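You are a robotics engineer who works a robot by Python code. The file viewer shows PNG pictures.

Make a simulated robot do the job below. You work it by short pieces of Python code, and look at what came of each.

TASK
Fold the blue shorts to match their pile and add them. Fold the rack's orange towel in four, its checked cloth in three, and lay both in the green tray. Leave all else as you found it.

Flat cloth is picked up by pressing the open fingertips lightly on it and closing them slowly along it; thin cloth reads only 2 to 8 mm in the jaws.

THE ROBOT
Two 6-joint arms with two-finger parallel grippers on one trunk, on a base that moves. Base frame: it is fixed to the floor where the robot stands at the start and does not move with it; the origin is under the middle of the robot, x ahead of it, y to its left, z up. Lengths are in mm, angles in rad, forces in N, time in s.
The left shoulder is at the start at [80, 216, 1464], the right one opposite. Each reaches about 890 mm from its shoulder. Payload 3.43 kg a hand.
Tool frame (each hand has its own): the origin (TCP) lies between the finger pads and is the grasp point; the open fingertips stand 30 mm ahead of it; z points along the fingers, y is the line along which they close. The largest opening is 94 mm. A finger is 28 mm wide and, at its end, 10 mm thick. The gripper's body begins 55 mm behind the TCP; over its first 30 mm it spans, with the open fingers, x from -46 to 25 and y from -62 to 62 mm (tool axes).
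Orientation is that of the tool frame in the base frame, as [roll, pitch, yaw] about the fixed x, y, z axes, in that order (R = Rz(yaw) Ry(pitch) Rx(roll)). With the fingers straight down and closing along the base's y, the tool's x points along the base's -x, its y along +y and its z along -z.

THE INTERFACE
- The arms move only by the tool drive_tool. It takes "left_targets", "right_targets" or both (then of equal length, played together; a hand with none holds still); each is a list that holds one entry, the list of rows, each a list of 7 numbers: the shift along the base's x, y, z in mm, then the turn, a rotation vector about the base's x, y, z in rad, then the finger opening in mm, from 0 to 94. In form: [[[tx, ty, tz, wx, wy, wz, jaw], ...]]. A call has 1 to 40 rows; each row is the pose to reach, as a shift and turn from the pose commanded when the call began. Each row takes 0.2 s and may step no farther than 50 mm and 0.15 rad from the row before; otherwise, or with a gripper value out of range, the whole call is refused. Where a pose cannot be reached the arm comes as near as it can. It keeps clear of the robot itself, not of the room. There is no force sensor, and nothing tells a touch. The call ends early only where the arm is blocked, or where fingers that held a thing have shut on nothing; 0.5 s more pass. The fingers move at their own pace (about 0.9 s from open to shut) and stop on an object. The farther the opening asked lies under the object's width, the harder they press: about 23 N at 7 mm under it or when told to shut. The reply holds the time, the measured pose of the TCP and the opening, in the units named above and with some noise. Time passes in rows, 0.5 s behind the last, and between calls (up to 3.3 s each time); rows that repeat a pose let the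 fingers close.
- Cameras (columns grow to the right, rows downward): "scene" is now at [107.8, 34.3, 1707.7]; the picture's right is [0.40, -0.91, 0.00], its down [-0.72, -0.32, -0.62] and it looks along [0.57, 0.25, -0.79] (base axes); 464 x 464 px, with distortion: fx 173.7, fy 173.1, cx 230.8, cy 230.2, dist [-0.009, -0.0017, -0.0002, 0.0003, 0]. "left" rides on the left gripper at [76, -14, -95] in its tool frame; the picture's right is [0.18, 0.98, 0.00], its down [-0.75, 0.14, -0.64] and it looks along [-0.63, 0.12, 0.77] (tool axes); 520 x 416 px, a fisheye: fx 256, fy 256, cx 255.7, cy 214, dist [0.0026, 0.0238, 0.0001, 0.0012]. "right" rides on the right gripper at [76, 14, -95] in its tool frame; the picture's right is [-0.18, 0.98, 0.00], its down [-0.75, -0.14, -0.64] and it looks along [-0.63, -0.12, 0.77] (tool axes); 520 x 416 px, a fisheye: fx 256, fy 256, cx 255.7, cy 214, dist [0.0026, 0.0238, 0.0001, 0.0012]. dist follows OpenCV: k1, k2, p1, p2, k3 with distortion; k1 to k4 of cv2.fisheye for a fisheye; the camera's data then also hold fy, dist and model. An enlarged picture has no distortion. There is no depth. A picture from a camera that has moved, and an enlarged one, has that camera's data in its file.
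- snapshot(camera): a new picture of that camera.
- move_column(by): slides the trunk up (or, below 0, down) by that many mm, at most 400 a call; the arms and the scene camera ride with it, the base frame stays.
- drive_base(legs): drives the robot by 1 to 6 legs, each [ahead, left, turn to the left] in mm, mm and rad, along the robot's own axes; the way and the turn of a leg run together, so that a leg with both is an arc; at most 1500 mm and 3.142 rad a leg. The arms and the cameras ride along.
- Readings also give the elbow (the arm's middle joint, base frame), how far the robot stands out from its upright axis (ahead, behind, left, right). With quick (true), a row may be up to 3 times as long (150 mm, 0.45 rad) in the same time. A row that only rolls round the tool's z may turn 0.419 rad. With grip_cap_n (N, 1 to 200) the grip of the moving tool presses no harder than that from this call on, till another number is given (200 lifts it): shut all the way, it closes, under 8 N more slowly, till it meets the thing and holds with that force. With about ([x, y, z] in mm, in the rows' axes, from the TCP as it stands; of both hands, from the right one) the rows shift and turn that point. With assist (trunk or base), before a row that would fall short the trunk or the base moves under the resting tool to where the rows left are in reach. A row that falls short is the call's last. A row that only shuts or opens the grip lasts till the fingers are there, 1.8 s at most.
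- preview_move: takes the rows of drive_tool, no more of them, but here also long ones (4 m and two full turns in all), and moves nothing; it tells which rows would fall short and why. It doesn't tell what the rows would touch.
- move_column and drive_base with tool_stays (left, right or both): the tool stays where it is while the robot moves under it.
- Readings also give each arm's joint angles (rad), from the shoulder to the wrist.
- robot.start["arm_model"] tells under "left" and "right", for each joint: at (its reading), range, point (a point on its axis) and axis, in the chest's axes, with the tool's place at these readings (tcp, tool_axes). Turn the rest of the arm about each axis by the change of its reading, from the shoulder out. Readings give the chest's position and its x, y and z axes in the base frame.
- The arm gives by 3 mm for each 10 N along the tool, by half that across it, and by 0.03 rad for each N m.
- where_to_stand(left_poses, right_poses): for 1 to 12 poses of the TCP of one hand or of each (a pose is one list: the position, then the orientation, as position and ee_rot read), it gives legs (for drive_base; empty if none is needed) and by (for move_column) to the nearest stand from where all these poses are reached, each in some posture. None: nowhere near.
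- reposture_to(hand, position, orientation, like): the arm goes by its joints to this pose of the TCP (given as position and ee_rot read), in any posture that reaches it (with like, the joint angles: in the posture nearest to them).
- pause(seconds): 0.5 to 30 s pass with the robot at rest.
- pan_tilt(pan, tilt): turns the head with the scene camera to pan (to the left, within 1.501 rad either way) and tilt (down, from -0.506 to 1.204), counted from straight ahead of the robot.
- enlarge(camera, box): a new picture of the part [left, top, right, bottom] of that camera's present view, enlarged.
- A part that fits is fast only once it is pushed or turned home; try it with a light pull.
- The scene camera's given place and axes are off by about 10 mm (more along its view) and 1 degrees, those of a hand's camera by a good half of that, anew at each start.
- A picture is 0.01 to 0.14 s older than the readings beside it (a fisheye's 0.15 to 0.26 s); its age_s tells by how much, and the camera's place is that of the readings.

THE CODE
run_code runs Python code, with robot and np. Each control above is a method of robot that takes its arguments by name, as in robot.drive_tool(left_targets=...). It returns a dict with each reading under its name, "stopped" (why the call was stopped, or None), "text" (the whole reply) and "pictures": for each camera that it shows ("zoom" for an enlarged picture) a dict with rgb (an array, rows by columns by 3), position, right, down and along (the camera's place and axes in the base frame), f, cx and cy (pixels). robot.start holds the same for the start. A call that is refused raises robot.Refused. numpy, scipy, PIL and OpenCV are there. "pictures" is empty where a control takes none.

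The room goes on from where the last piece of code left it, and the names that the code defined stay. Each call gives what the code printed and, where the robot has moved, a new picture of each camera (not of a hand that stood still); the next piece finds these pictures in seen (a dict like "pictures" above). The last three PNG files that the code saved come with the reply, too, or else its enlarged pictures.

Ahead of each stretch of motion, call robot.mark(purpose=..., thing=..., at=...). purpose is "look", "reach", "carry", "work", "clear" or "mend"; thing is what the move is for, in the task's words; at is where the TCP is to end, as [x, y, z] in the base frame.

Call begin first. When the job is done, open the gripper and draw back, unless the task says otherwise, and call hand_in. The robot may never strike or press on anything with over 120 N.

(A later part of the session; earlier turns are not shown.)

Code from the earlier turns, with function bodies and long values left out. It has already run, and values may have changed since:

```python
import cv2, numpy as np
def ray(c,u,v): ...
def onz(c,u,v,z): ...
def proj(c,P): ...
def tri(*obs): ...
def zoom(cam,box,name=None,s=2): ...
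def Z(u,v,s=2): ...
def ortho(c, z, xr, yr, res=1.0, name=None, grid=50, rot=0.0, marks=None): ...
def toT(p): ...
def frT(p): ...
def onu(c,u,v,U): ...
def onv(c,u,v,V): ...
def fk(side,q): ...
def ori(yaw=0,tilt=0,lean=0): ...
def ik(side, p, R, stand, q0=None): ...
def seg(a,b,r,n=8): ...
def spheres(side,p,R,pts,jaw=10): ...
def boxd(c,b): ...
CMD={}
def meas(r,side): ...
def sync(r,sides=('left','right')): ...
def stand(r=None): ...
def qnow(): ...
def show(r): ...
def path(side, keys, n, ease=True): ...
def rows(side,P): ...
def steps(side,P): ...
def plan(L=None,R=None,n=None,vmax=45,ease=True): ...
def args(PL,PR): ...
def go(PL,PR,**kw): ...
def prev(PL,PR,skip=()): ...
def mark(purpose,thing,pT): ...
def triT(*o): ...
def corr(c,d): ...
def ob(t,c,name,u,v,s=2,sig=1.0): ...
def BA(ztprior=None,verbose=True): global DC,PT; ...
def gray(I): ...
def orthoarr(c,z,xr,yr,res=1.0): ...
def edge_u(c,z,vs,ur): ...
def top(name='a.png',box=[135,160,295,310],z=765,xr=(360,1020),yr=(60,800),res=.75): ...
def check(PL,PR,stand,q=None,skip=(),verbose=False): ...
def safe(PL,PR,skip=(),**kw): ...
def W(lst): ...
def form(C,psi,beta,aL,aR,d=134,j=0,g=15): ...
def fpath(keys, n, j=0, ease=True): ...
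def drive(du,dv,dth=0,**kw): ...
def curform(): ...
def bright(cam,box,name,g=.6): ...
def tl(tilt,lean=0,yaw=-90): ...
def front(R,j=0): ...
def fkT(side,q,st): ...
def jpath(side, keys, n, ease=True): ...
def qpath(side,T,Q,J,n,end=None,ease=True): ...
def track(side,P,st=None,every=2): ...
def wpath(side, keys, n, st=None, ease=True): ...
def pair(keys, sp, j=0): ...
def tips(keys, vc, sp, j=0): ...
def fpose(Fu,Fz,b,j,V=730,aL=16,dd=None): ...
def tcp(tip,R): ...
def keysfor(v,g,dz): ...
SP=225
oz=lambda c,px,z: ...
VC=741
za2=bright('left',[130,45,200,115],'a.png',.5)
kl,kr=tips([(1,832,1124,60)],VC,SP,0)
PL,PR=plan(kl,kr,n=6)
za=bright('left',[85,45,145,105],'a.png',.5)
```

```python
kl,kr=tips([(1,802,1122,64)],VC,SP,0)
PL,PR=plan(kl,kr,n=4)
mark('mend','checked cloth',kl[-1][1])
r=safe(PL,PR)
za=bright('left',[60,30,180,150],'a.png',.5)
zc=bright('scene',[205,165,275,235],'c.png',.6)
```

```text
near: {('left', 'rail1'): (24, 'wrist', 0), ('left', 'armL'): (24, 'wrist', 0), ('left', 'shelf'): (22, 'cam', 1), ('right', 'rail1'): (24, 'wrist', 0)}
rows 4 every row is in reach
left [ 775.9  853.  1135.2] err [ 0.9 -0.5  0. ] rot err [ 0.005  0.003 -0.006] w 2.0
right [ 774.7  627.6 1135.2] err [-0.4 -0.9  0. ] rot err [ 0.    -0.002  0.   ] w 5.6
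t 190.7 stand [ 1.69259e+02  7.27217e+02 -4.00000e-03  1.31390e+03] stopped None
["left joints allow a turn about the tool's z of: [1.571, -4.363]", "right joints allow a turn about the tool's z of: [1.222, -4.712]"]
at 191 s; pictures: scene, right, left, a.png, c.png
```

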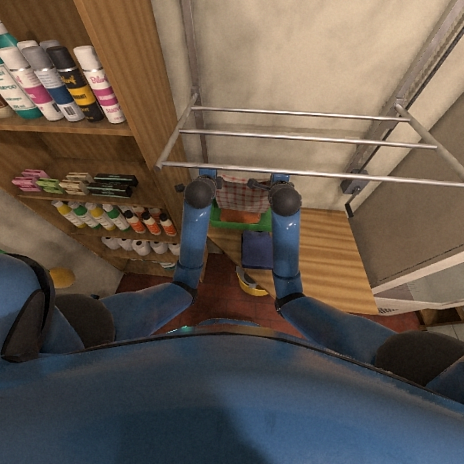

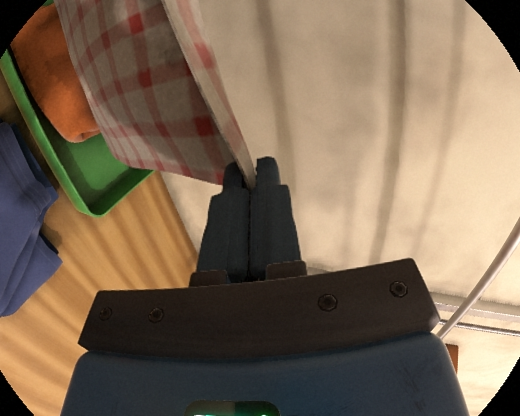

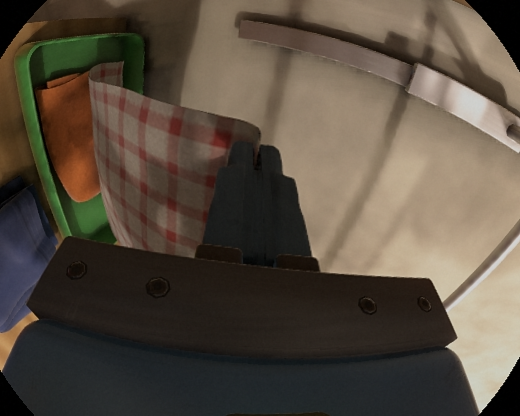

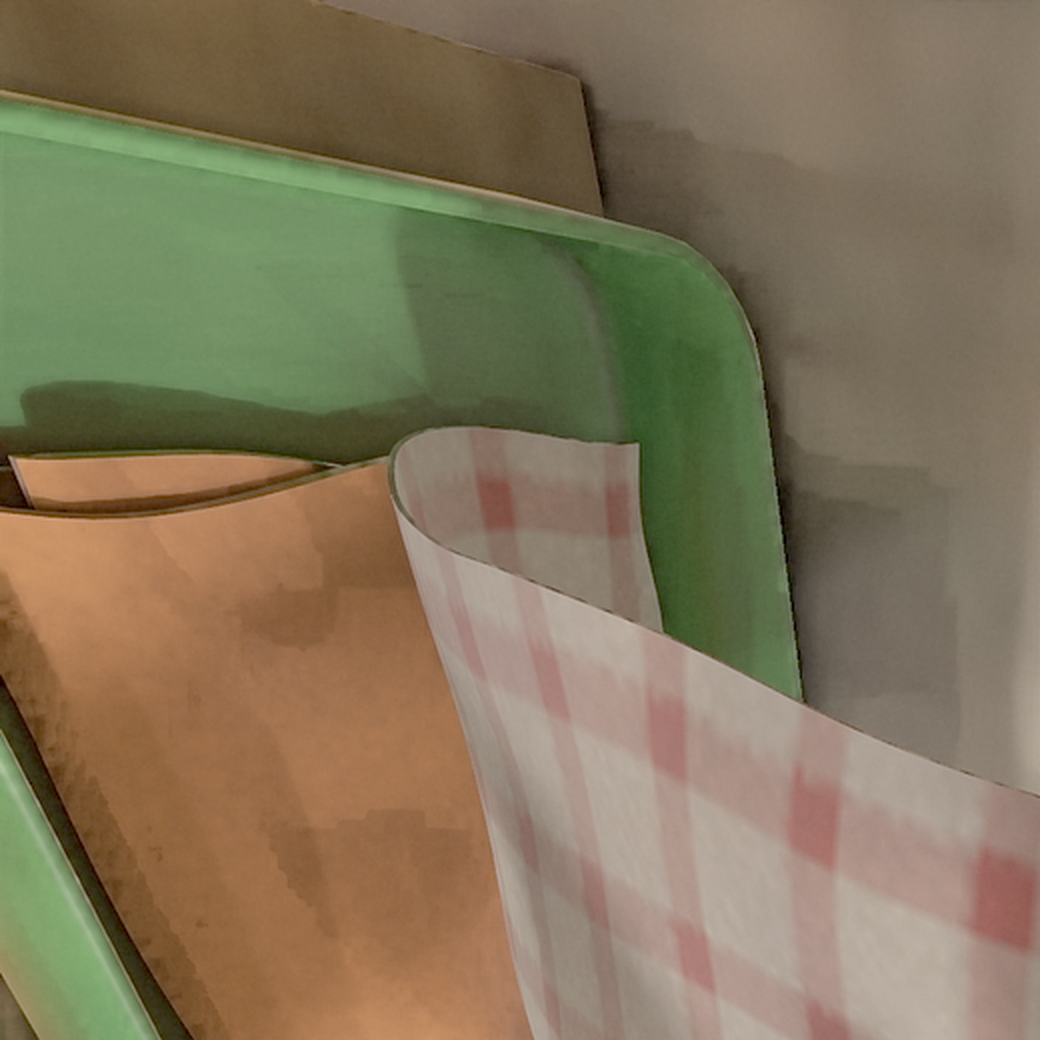

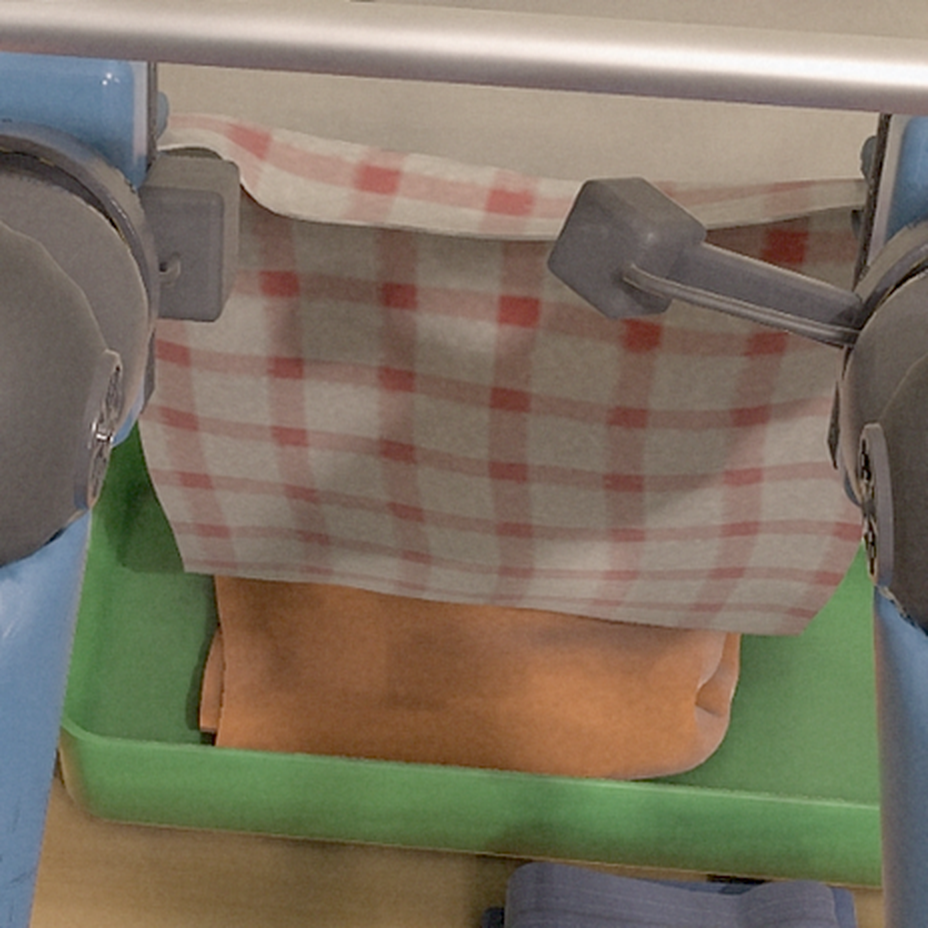

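```python
for z in (775,785): print(z,[oz(za,px,z) for px in [(638,443),(618,508),(494,502),(662,630)]])
print(triT((zc,*Z(185,572)),(za,*Z(392,470))))
print([oz(zc,px,800) for px in [(185,572),(400,592),(600,620),(803,635)]])
zb=bright('right',[50,60,170,180],'b.png',.5)
```

```text
775 [array([988., 857., 775.]), array([978., 840., 775.]), array([941., 842., 775.]), array([985., 808., 775.])]
785 [array([981., 858., 785.]), array([970., 842., 785.]), array([935., 844., 785.]), array([977., 811., 785.])]
(array([880.7, 859.8, 837.5]), [0.1, 0.1])
[array([913., 866., 800.]), array([911., 772., 800.]), array([904., 686., 800.]), array([905., 599., 800.])]
at 192 s; pictures: b.png
```

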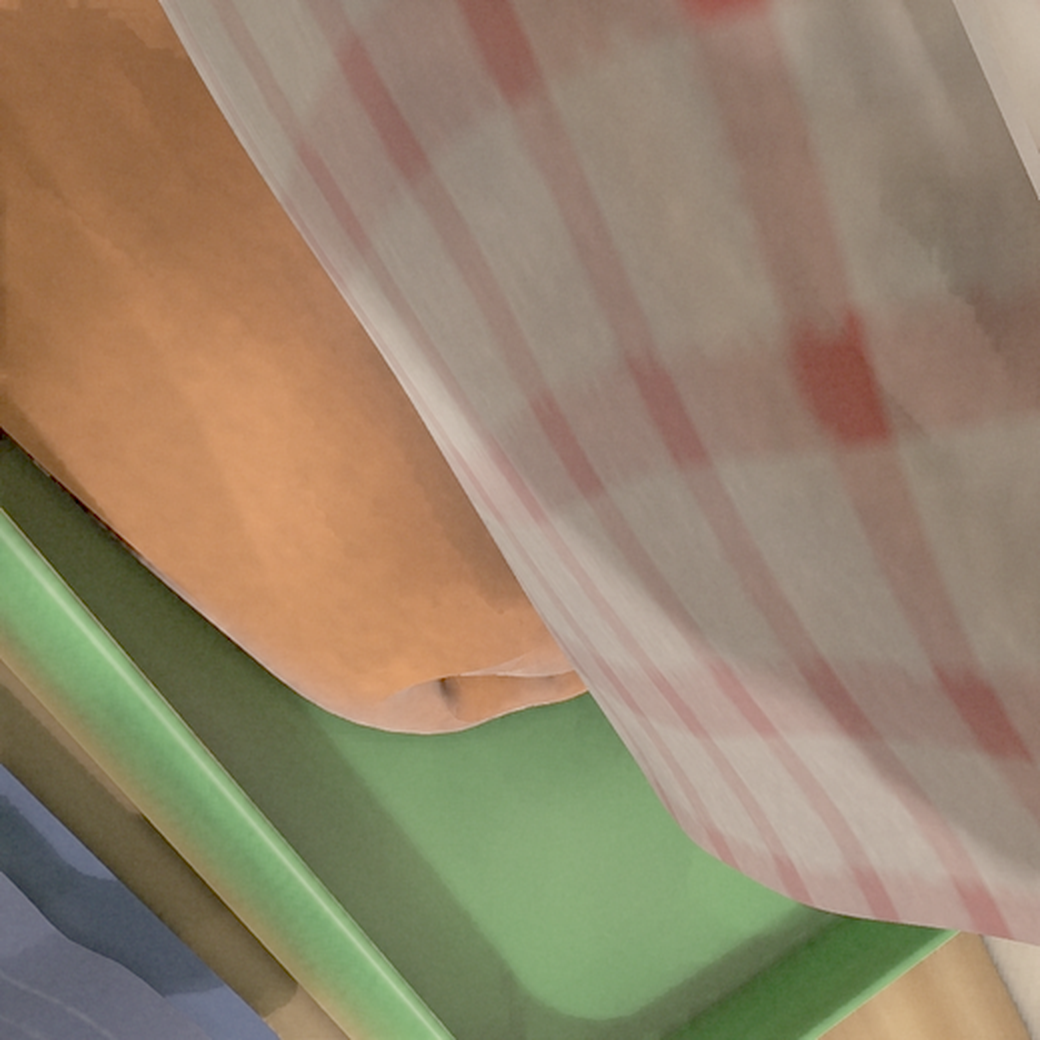

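```python
kl,kr=tips([(1,786,1120,63),(2.0,796,1085,58),(3.2,822,1048,50)],VC,SP,0)
PL,PR=plan(kl,kr,n=9)
mark('work','checked cloth',kl[-1][1])
r=safe(PL,PR)
za=bright('left',[50,20,250,220],'a.png',.5)
zc=bright('scene',[200,165,280,245],'c.png',.6)
```

```text
near: {('left', 'rail1'): (29, 'wrist', 2), ('left', 'armL'): (34, 'wrist', 1), ('left', 'shelf'): (22, 'cam', 8), ('right', 'rail1'): (29, 'wrist', 2)}
rows 9 every row is in reach
left [ 799.9  852.1 1067.1] err [ 0.8 -1.4 -0.2] rot err [-0.003  0.002 -0.005] w 2.0
right [ 799.3  628.  1067.1] err [ 0.2 -0.5 -0.2] rot err [ 0.002  0.    -0.004] w 5.6
t 194.7 stand [ 1.68943e+02  7.27239e+02 -4.00000e-03  1.31390e+03] stopped None
["left joints allow a turn about the tool's z of: [1.571, -4.363]", "right joints allow a turn about the tool's z of: [1.222, -4.712]"]
at 195 s; pictures: scene, right, left, a.png, c.png
```

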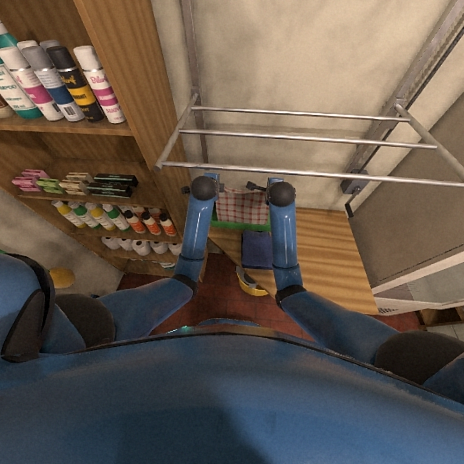

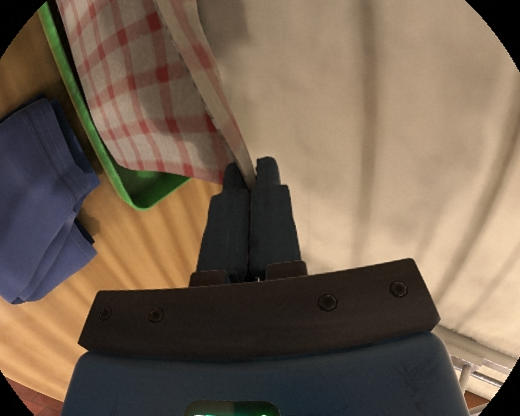

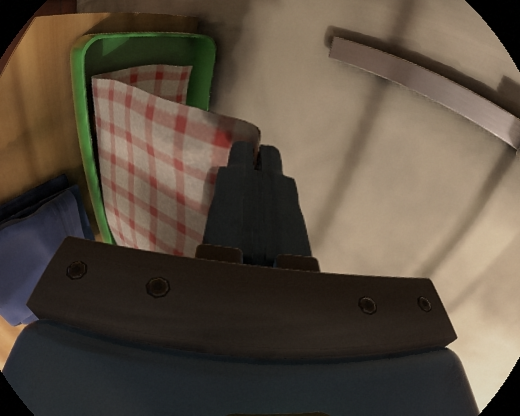

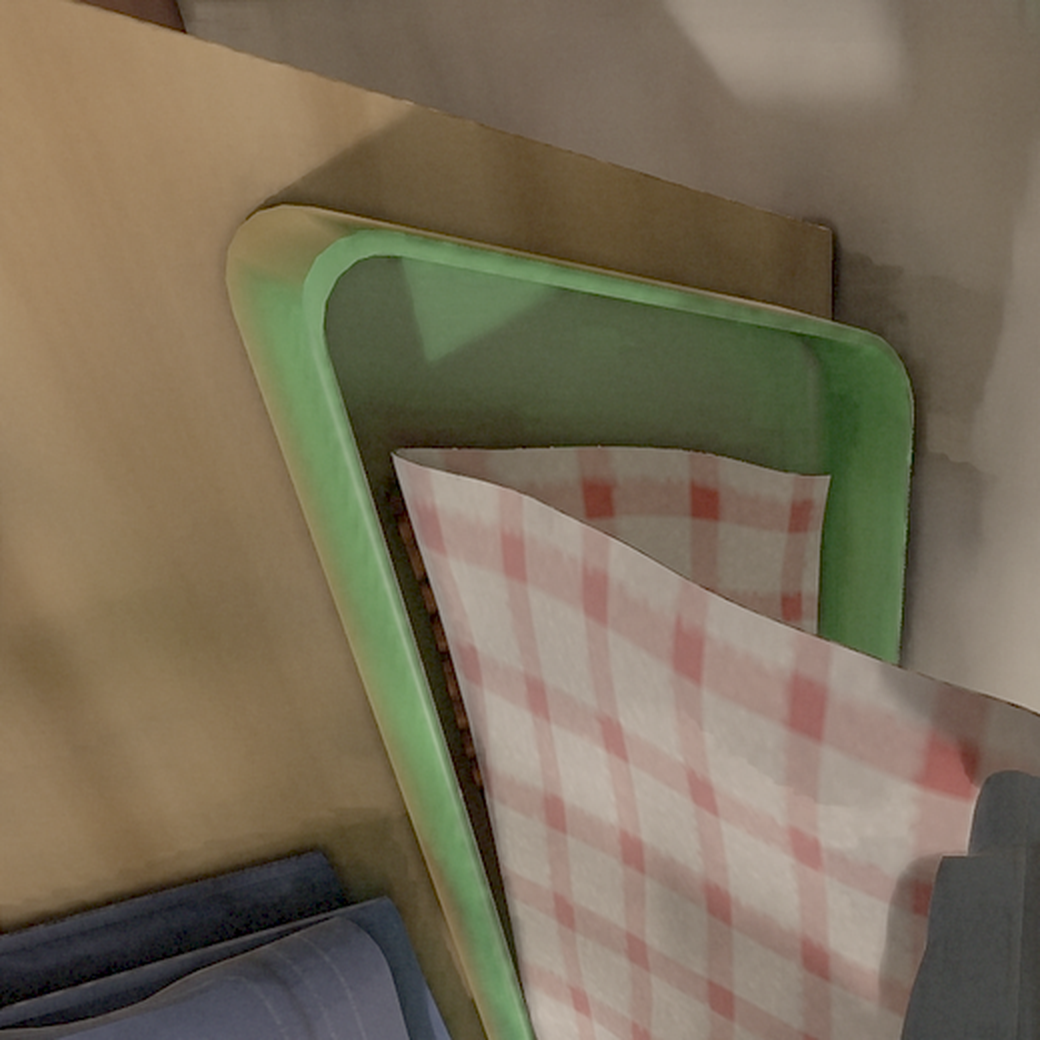

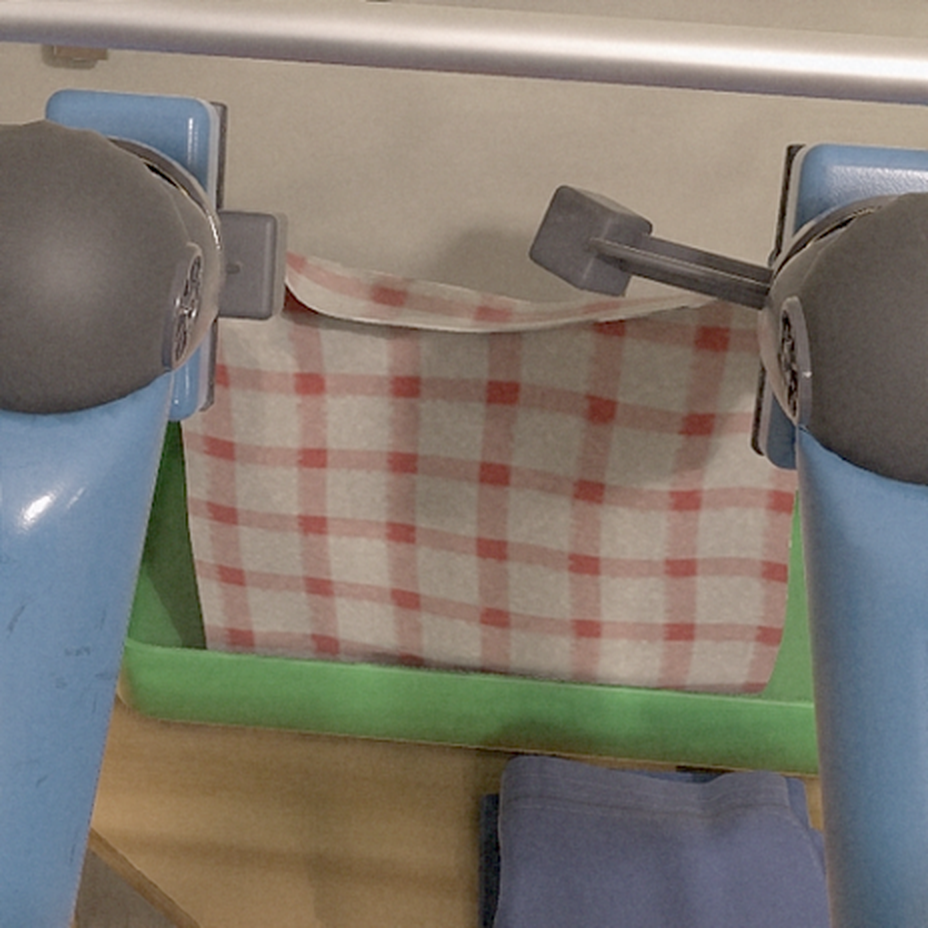

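```python
for z in (785,795): print(z,[oz(za,px,z) for px in [(829,476),(800,515),(705,500),(598,498),(792,605),(393,455),(515,1000)]])
for a,b in [((238,640),(430,520)),((230,575),(513,555)),((222,515),(594,590)),((218,448),(688,648))]:
    print(triT((zc,*Z(*a)),(za,*Z(*b))))
```

```text
785 [array([983., 854., 785.]), array([968., 839., 785.]), array([924., 844., 785.]), array([883., 844., 785.]), array([963., 803., 785.]), array([824., 854., 785.]), array([811., 645., 785.])]
795 [array([975., 856., 795.]), array([960., 842., 795.]), array([918., 846., 795.]), array([878., 846., 795.]), array([956., 807., 795.]), array([820., 856., 795.]), array([809., 653., 795.])]
(array([819.7, 844. , 812. ]), [0.3, 0.3])
(array([823.4, 846.2, 855.2]), [0.1, 0.1])
(array([826.1, 848.3, 892.9]), [0.0, 0.0])
(array([826.1, 848. , 935. ]), [0.4, 0.4])
at 195 s; pictures: none, as the robot has not moved
```

```python
kl,kr=tips([(1,875,1030,45),(2.1,935,984,39),(3.3,976,923,36)],VC,SP,0)
PL,PR=plan(kl,kr,n=11)
print(steps('left',PL))
mark('work','checked cloth',kl[-1][1])
r=safe(PL,PR)
za=bright('left',[40,20,280,260],'a.png',.5)
zc=bright('scene',[200,165,280,245],'c.png',.6)
```

```text
(np.float64(26.964691622654875), 0.03501976994531861)
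  near: {('left', 'shelf'): (22, 'cam', 10), ('left', 'wall'): (27, 'body', 10), ('right', 'wall'): (27, 'body', 10)}
rows 11 every row is in reach
left [958.8 852.5 947.1] err [ 0.5 -1.  -0.2] rot err [-0.002 -0.    -0.004] w 2.0
right [959.1 628.4 947.2] err [ 0.8 -0.1 -0.1] rot err [-0.002 -0.005 -0.009] w 5.2
t 197.8 stand [ 1.68821e+02  7.27311e+02 -4.00000e-03  1.31390e+03] stopped None
["left joints allow a turn about the tool's z of: [1.571, -4.363]", "right joints allow a turn about the tool's z of: [1.222, -4.712]"]
at 198 s; pictures: scene, right, left, a.png, c.png
```

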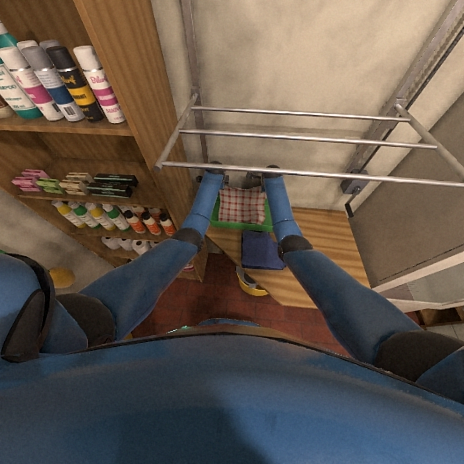

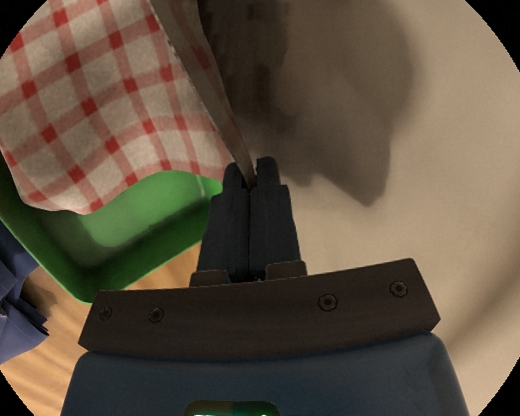

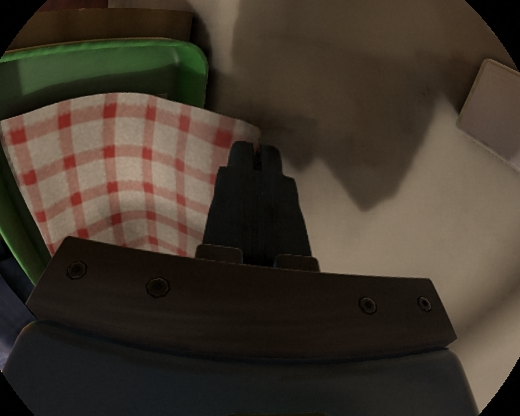

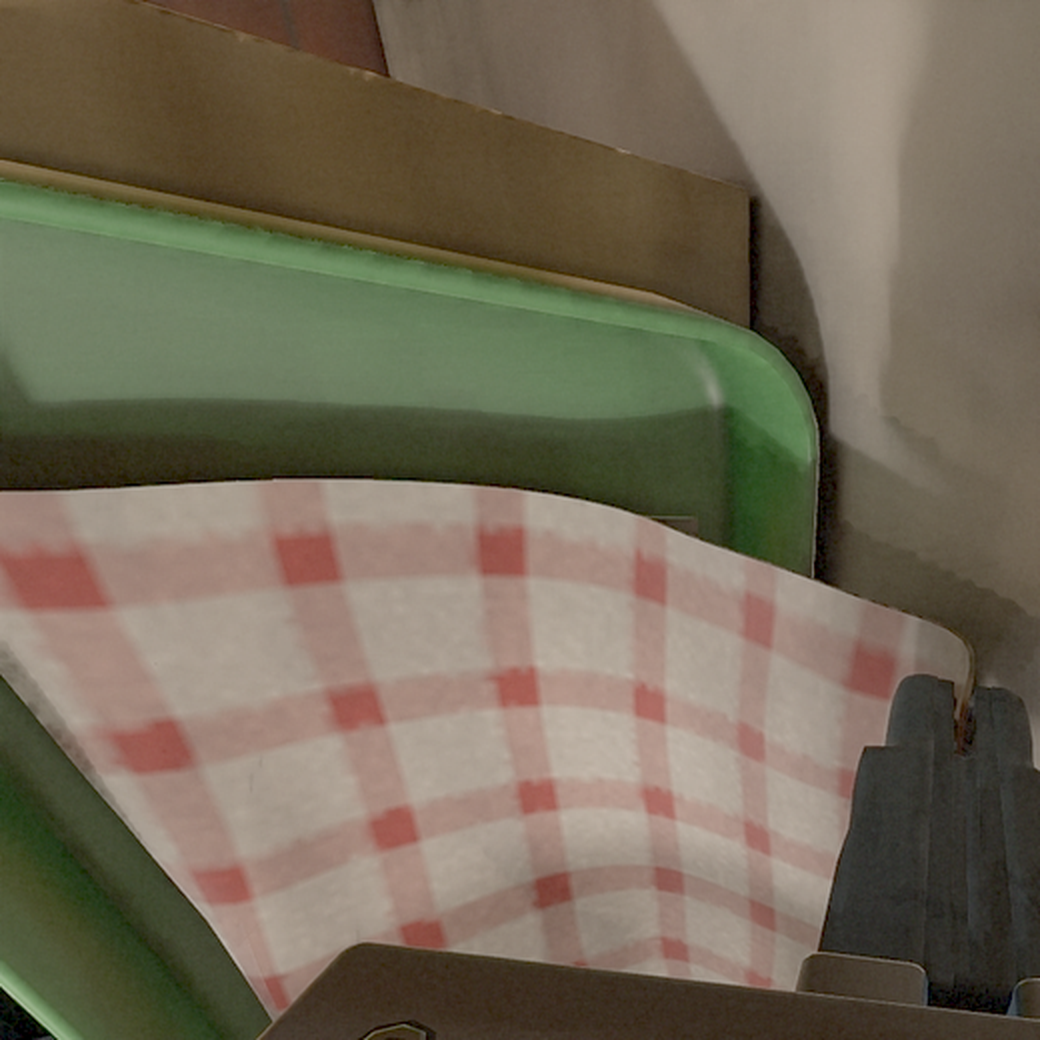

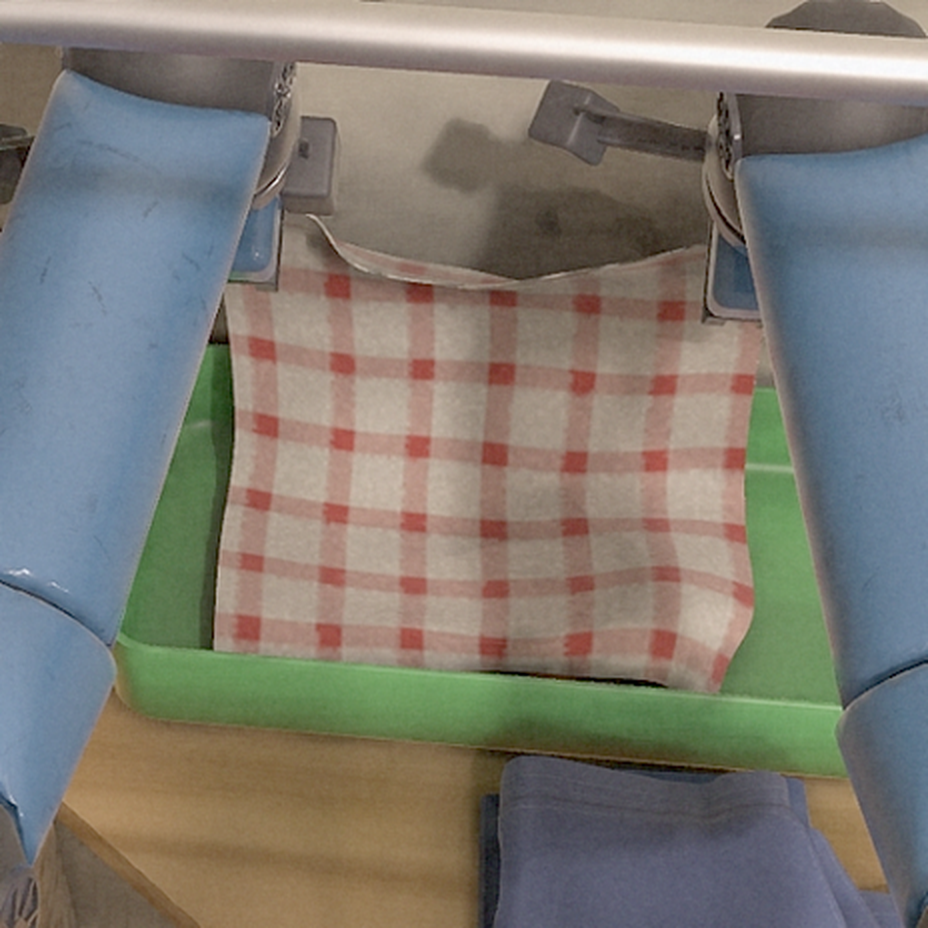

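```python
for k,a,b in [(6,(248,628),(55,580)),(5,(252,562),(307,560)),(4,(258,498),(502,552)),(3,(265,425),(651,576)),(2,(263,349),(758,618)),
              (6,(412,638),(222,885)),(5,(412,583),(393,828)),(4,(414,522),(538,796)),(3,(418,446),(658,801)),(2,(422,369),(757,837))]:
    print(k,triT((zc,*Z(*a)),(za,*Z(*b))))
pl=corr(seen['left'],DC['left']);pr=corr(seen['right'],DC['right'])
print('fold L',np.round(toT(onz(pl,1,121,795))),np.round(toT(onz(pl,45,235,795))),'fold R',np.round(toT(onz(pr,22,200,780))),np.round(toT(onz(pr,2,155,790))))
zb=bright('right',[0,40,230,270],'b.png',.55)
```

```text
6 (array([840.1, 842.7, 794.6]), [0.1, 0.1])
5 (array([880.3, 846.1, 794.4]), [0.1, 0.1])
4 (array([919.9, 848.3, 796. ]), [0.2, 0.2])
3 (array([951.6, 848. , 814.7]), [0.3, 0.3])
2 (array([966.7, 849.9, 851.5]), [0.7, 0.7])
6 (array([836.9, 764.4, 801.2]), [0.4, 0.4])
5 (array([875.3, 767.5, 793.9]), [0.5, 0.5])
4 (array([914.5, 769.6, 793.3]), [0.3, 0.3])
3 (array([947.7, 771.2, 811.6]), [0.7, 0.7])
2 (array([969.9, 771.8, 842.9]), [0.5, 0.5])
fold L [831. 859. 795.] [832. 738. 795.] fold R [810. 646. 780.] [822. 692. 790.]
at 198 s; pictures: b.png
```

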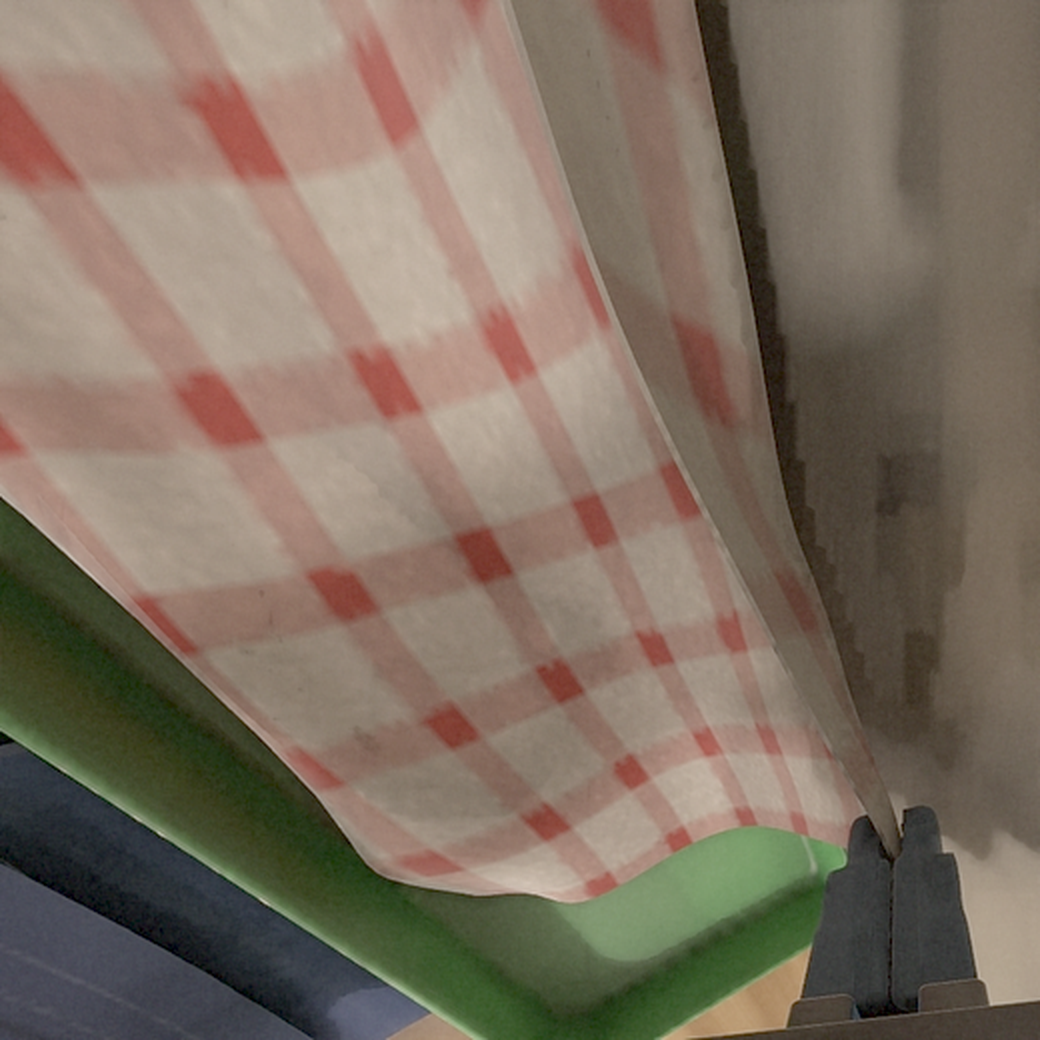

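```python
kl,kr=tips([(0.7,966,906,36),(1.8,925,875,36),(3.0,883,838,36),(4,856,808,36)],VC,SP+2,0)
PL,PR=plan(kl,kr,n=11)
print(steps('left',PL))
mark('work','checked cloth',kl[-1][1])
r=safe(PL,PR)
za=bright('left',[140,0,380,240],'a.png',.5)
zb=bright('right',[120,0,360,240],'b.png',.5)
zc=bright('scene',[200,165,280,245],'c.png',.6)
```

```text
(np.float64(22.07815749681418), 1.8125592430098725e-16)
  near: {('left', 'wall'): (29, 'body', 0), ('left', 'shelf'): (20, 'cam', 2), ('right', 'wall'): (29, 'body', 0), ('right', 'pile'): (19, 'body', 10)}
rows 11 every row is in reach
left [839.7 853.1 832. ] err [ 1.3 -1.4 -0.3] rot err [-0.002 -0.    -0.004] w 2.0
right [838.9 627.1 831.4] err [ 0.6 -0.4 -0.9] rot err [-0.    -0.005 -0.007] w 2.0
t 200.8 stand [ 1.69140e+02  7.26877e+02 -4.00000e-03  1.31390e+03] stopped None
["left joints allow a turn about the tool's z of: [1.571, -4.363]", "right joints allow a turn about the tool's z of: [1.047, -4.712]"]
at 201 s; pictures: scene, right, left, a.png, b.png, c.png
```

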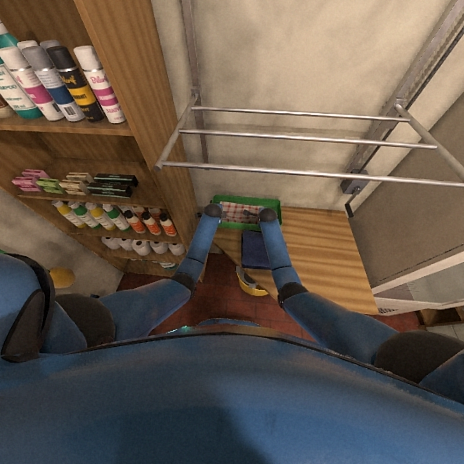

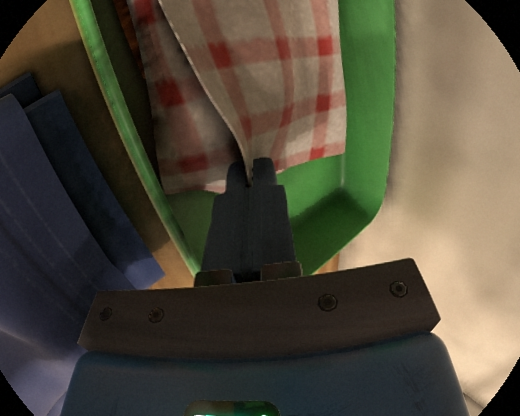

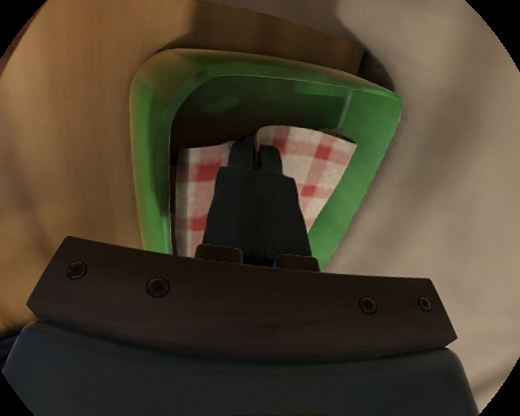

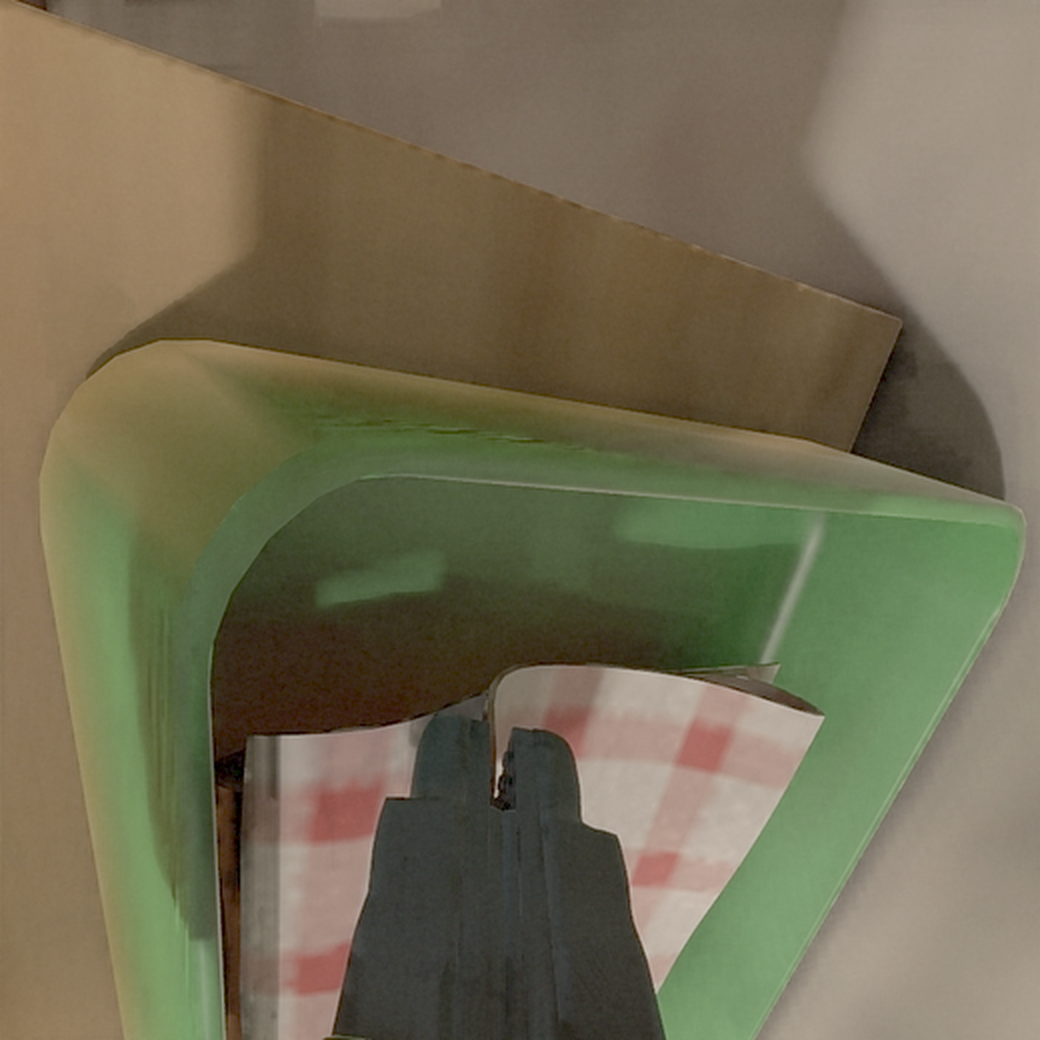

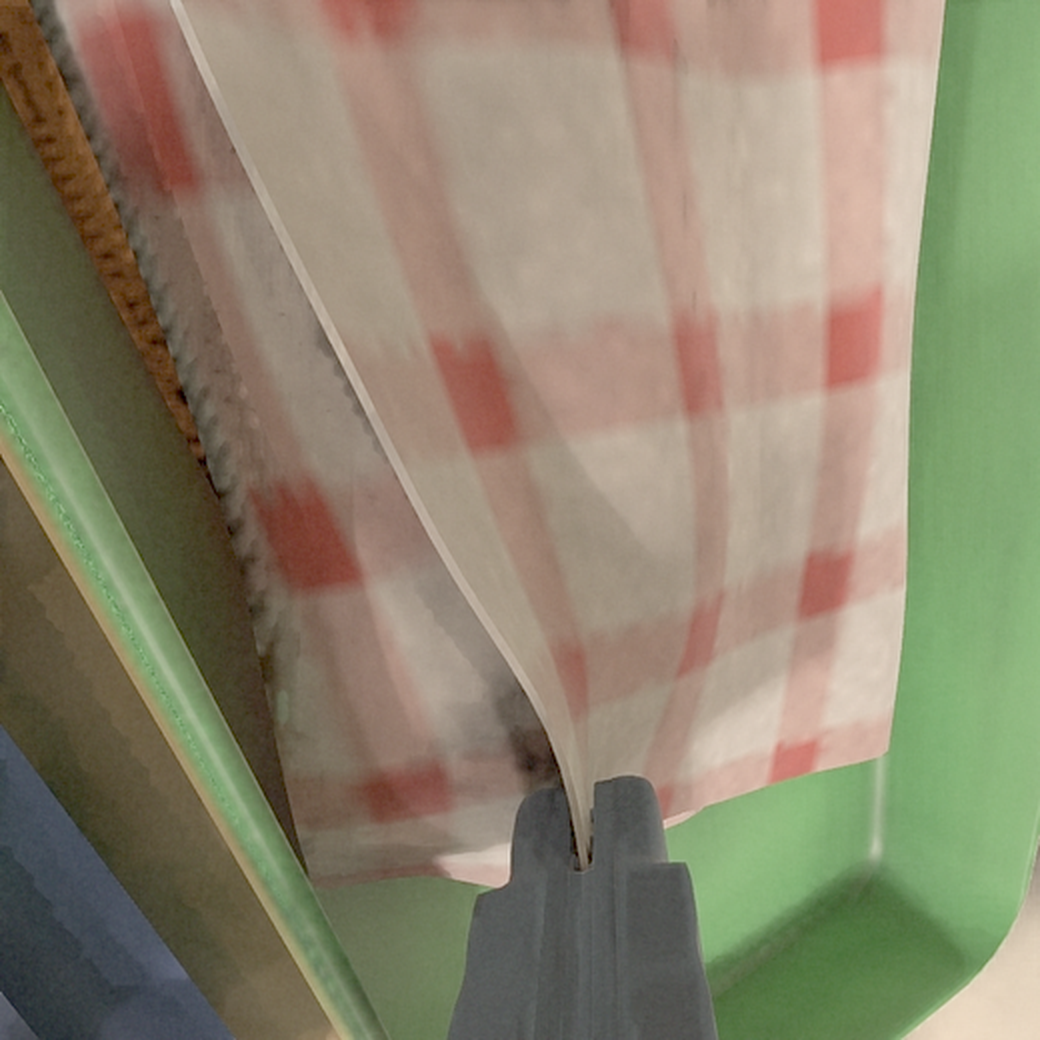

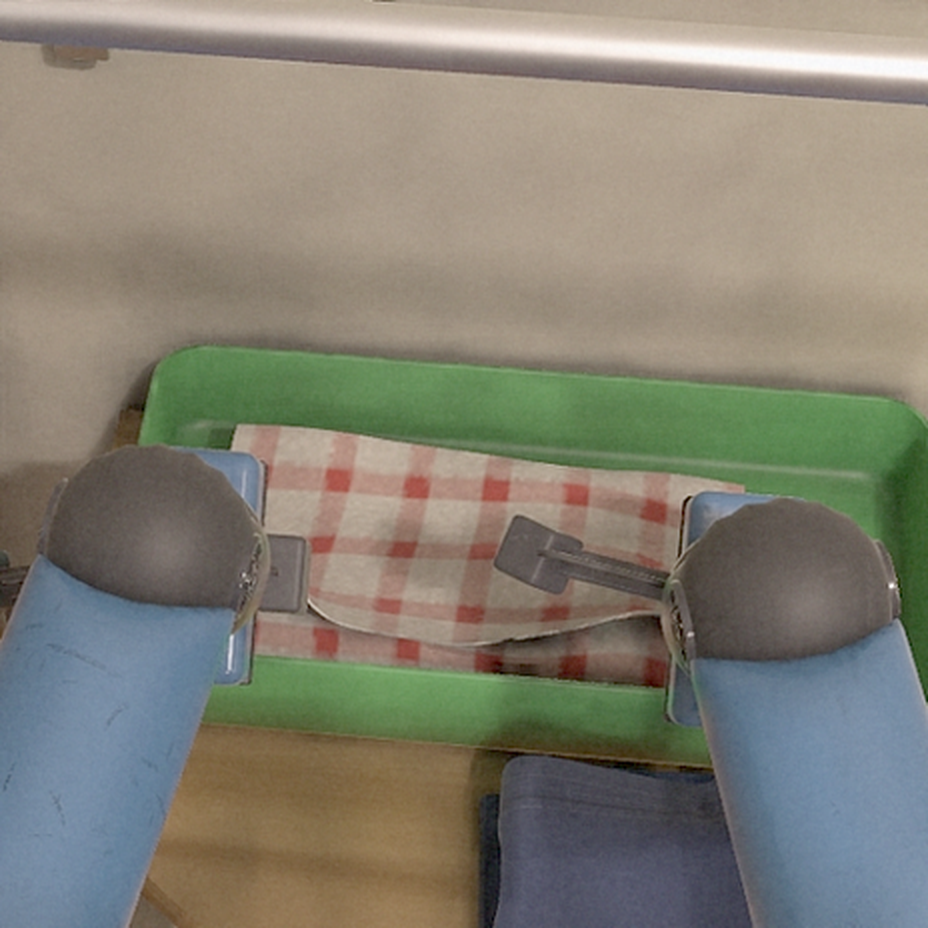

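```python
for a,b in [((237,424),(823,714)),((658,512),(826,585)),((577,494),(854,340)),((742,486),(888,750))]:
    print(triT((zc,*Z(*a)),((za if a[0]<300 else zb),*Z(*b))))
for k,a,b in [('r1c6',(645,565),(702,635)),('r1c5',(557,565),(697,362)),('r0c5',(550,622),(473,395)),('r6c5',(572,668),(305,535))]:
    print(k,triT((zc,*Z(*a)),(zb,*Z(*b))))
print('hem mid',[oz(zc,px,805) for px in [(350,628),(420,643),(480,645),(560,632),(640,615)]])
print('fold1 R',oz(zb,(305,880),780),oz(zb,(200,440),795),'L',oz(za,(247,737),795),'end L',oz(za,(778,663),790))
```

```text
(array([951.3, 861.3, 812.7]), [1.4, 1.4])
(array([931.2, 649.9, 797. ]), [0.7, 0.7])
(array([934.8, 690.8, 800.8]), [0.6, 0.6])
(array([942.2, 609.6, 807.6]), [0.1, 0.1])
r1c6 (array([888.1, 656.4, 807. ]), [0.2, 0.2])
r1c5 (array([798. , 705.1, 913.6]), [1.8, 1.8])
r0c5 (array([865.6, 698.5, 785.2]), [0.6, 0.6])
r6c5 (array([828.8, 688.8, 798.9]), [0.5, 0.5])
hem mid [array([837., 794., 805.]), array([832., 760., 805.]), array([833., 732., 805.]), array([845., 695., 805.]), array([859., 658., 805.])]
fold1 R [810. 634. 780.] [822. 702. 795.] L [819. 863. 795.] end L [960. 863. 790.]
at 201 s; pictures: none, as the robot has not moved
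```

```python
a=np.radians(36)
k0l,k0r=tips([(0,855,809,36)],VC,SP+2,20)
CUR=[(CMD['left'][0],CMD['left'][1],20)],[(CMD['right'][0],CMD['right'][1],20)]
kl,kr=tips([(1,856-12*np.sin(a),808+12*np.cos(a),36),(2,856-30*np.sin(a),808+30*np.cos(a),36),(3,828,862,35),(4,815,900,33),(5,800,935,31),(6,792,950,30)],VC,SP+2,20)
PL=W(CUR[0])+W([(p,R,j) for t,p,R,j in kl]);PR=W(CUR[1])+W([(p,R,j) for t,p,R,j in kr])
print(steps('left',PL))
mark('clear','checked cloth',kl[-1][1])
r=safe(PL,PR)
za=bright('left',[170,0,400,230],'a.png',.5)
zb=bright('right',[150,0,380,230],'b.png',.5)
zc=bright('scene',[205,175,275,245],'c.png',.6)
```

```text
(np.float64(40.44783767100776), 0.034906585039886626)
  near: {('left', 'shelf'): (20, 'cam', 0), ('right', 'pile'): (19, 'body', 0)}
rows 7 every row is in reach
left [777.5 853.7 975.8] err [ 0.5 -0.8 -0.2] rot err [-0.002 -0.003 -0.009] w 20.0
right [777.  627.1 975.8] err [-0.  -0.4 -0.2] rot err [-0.003 -0.002 -0.005] w 20.0
t 203.4 stand [ 1.68943e+02  7.27239e+02 -4.00000e-03  1.31390e+03] stopped None
["left joints allow a turn about the tool's z of: [1.571, -4.363]", "right joints allow a turn about the tool's z of: [1.222, -4.712]"]
at 203 s; pictures: scene, right, left, a.png, b.png, c.png
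```

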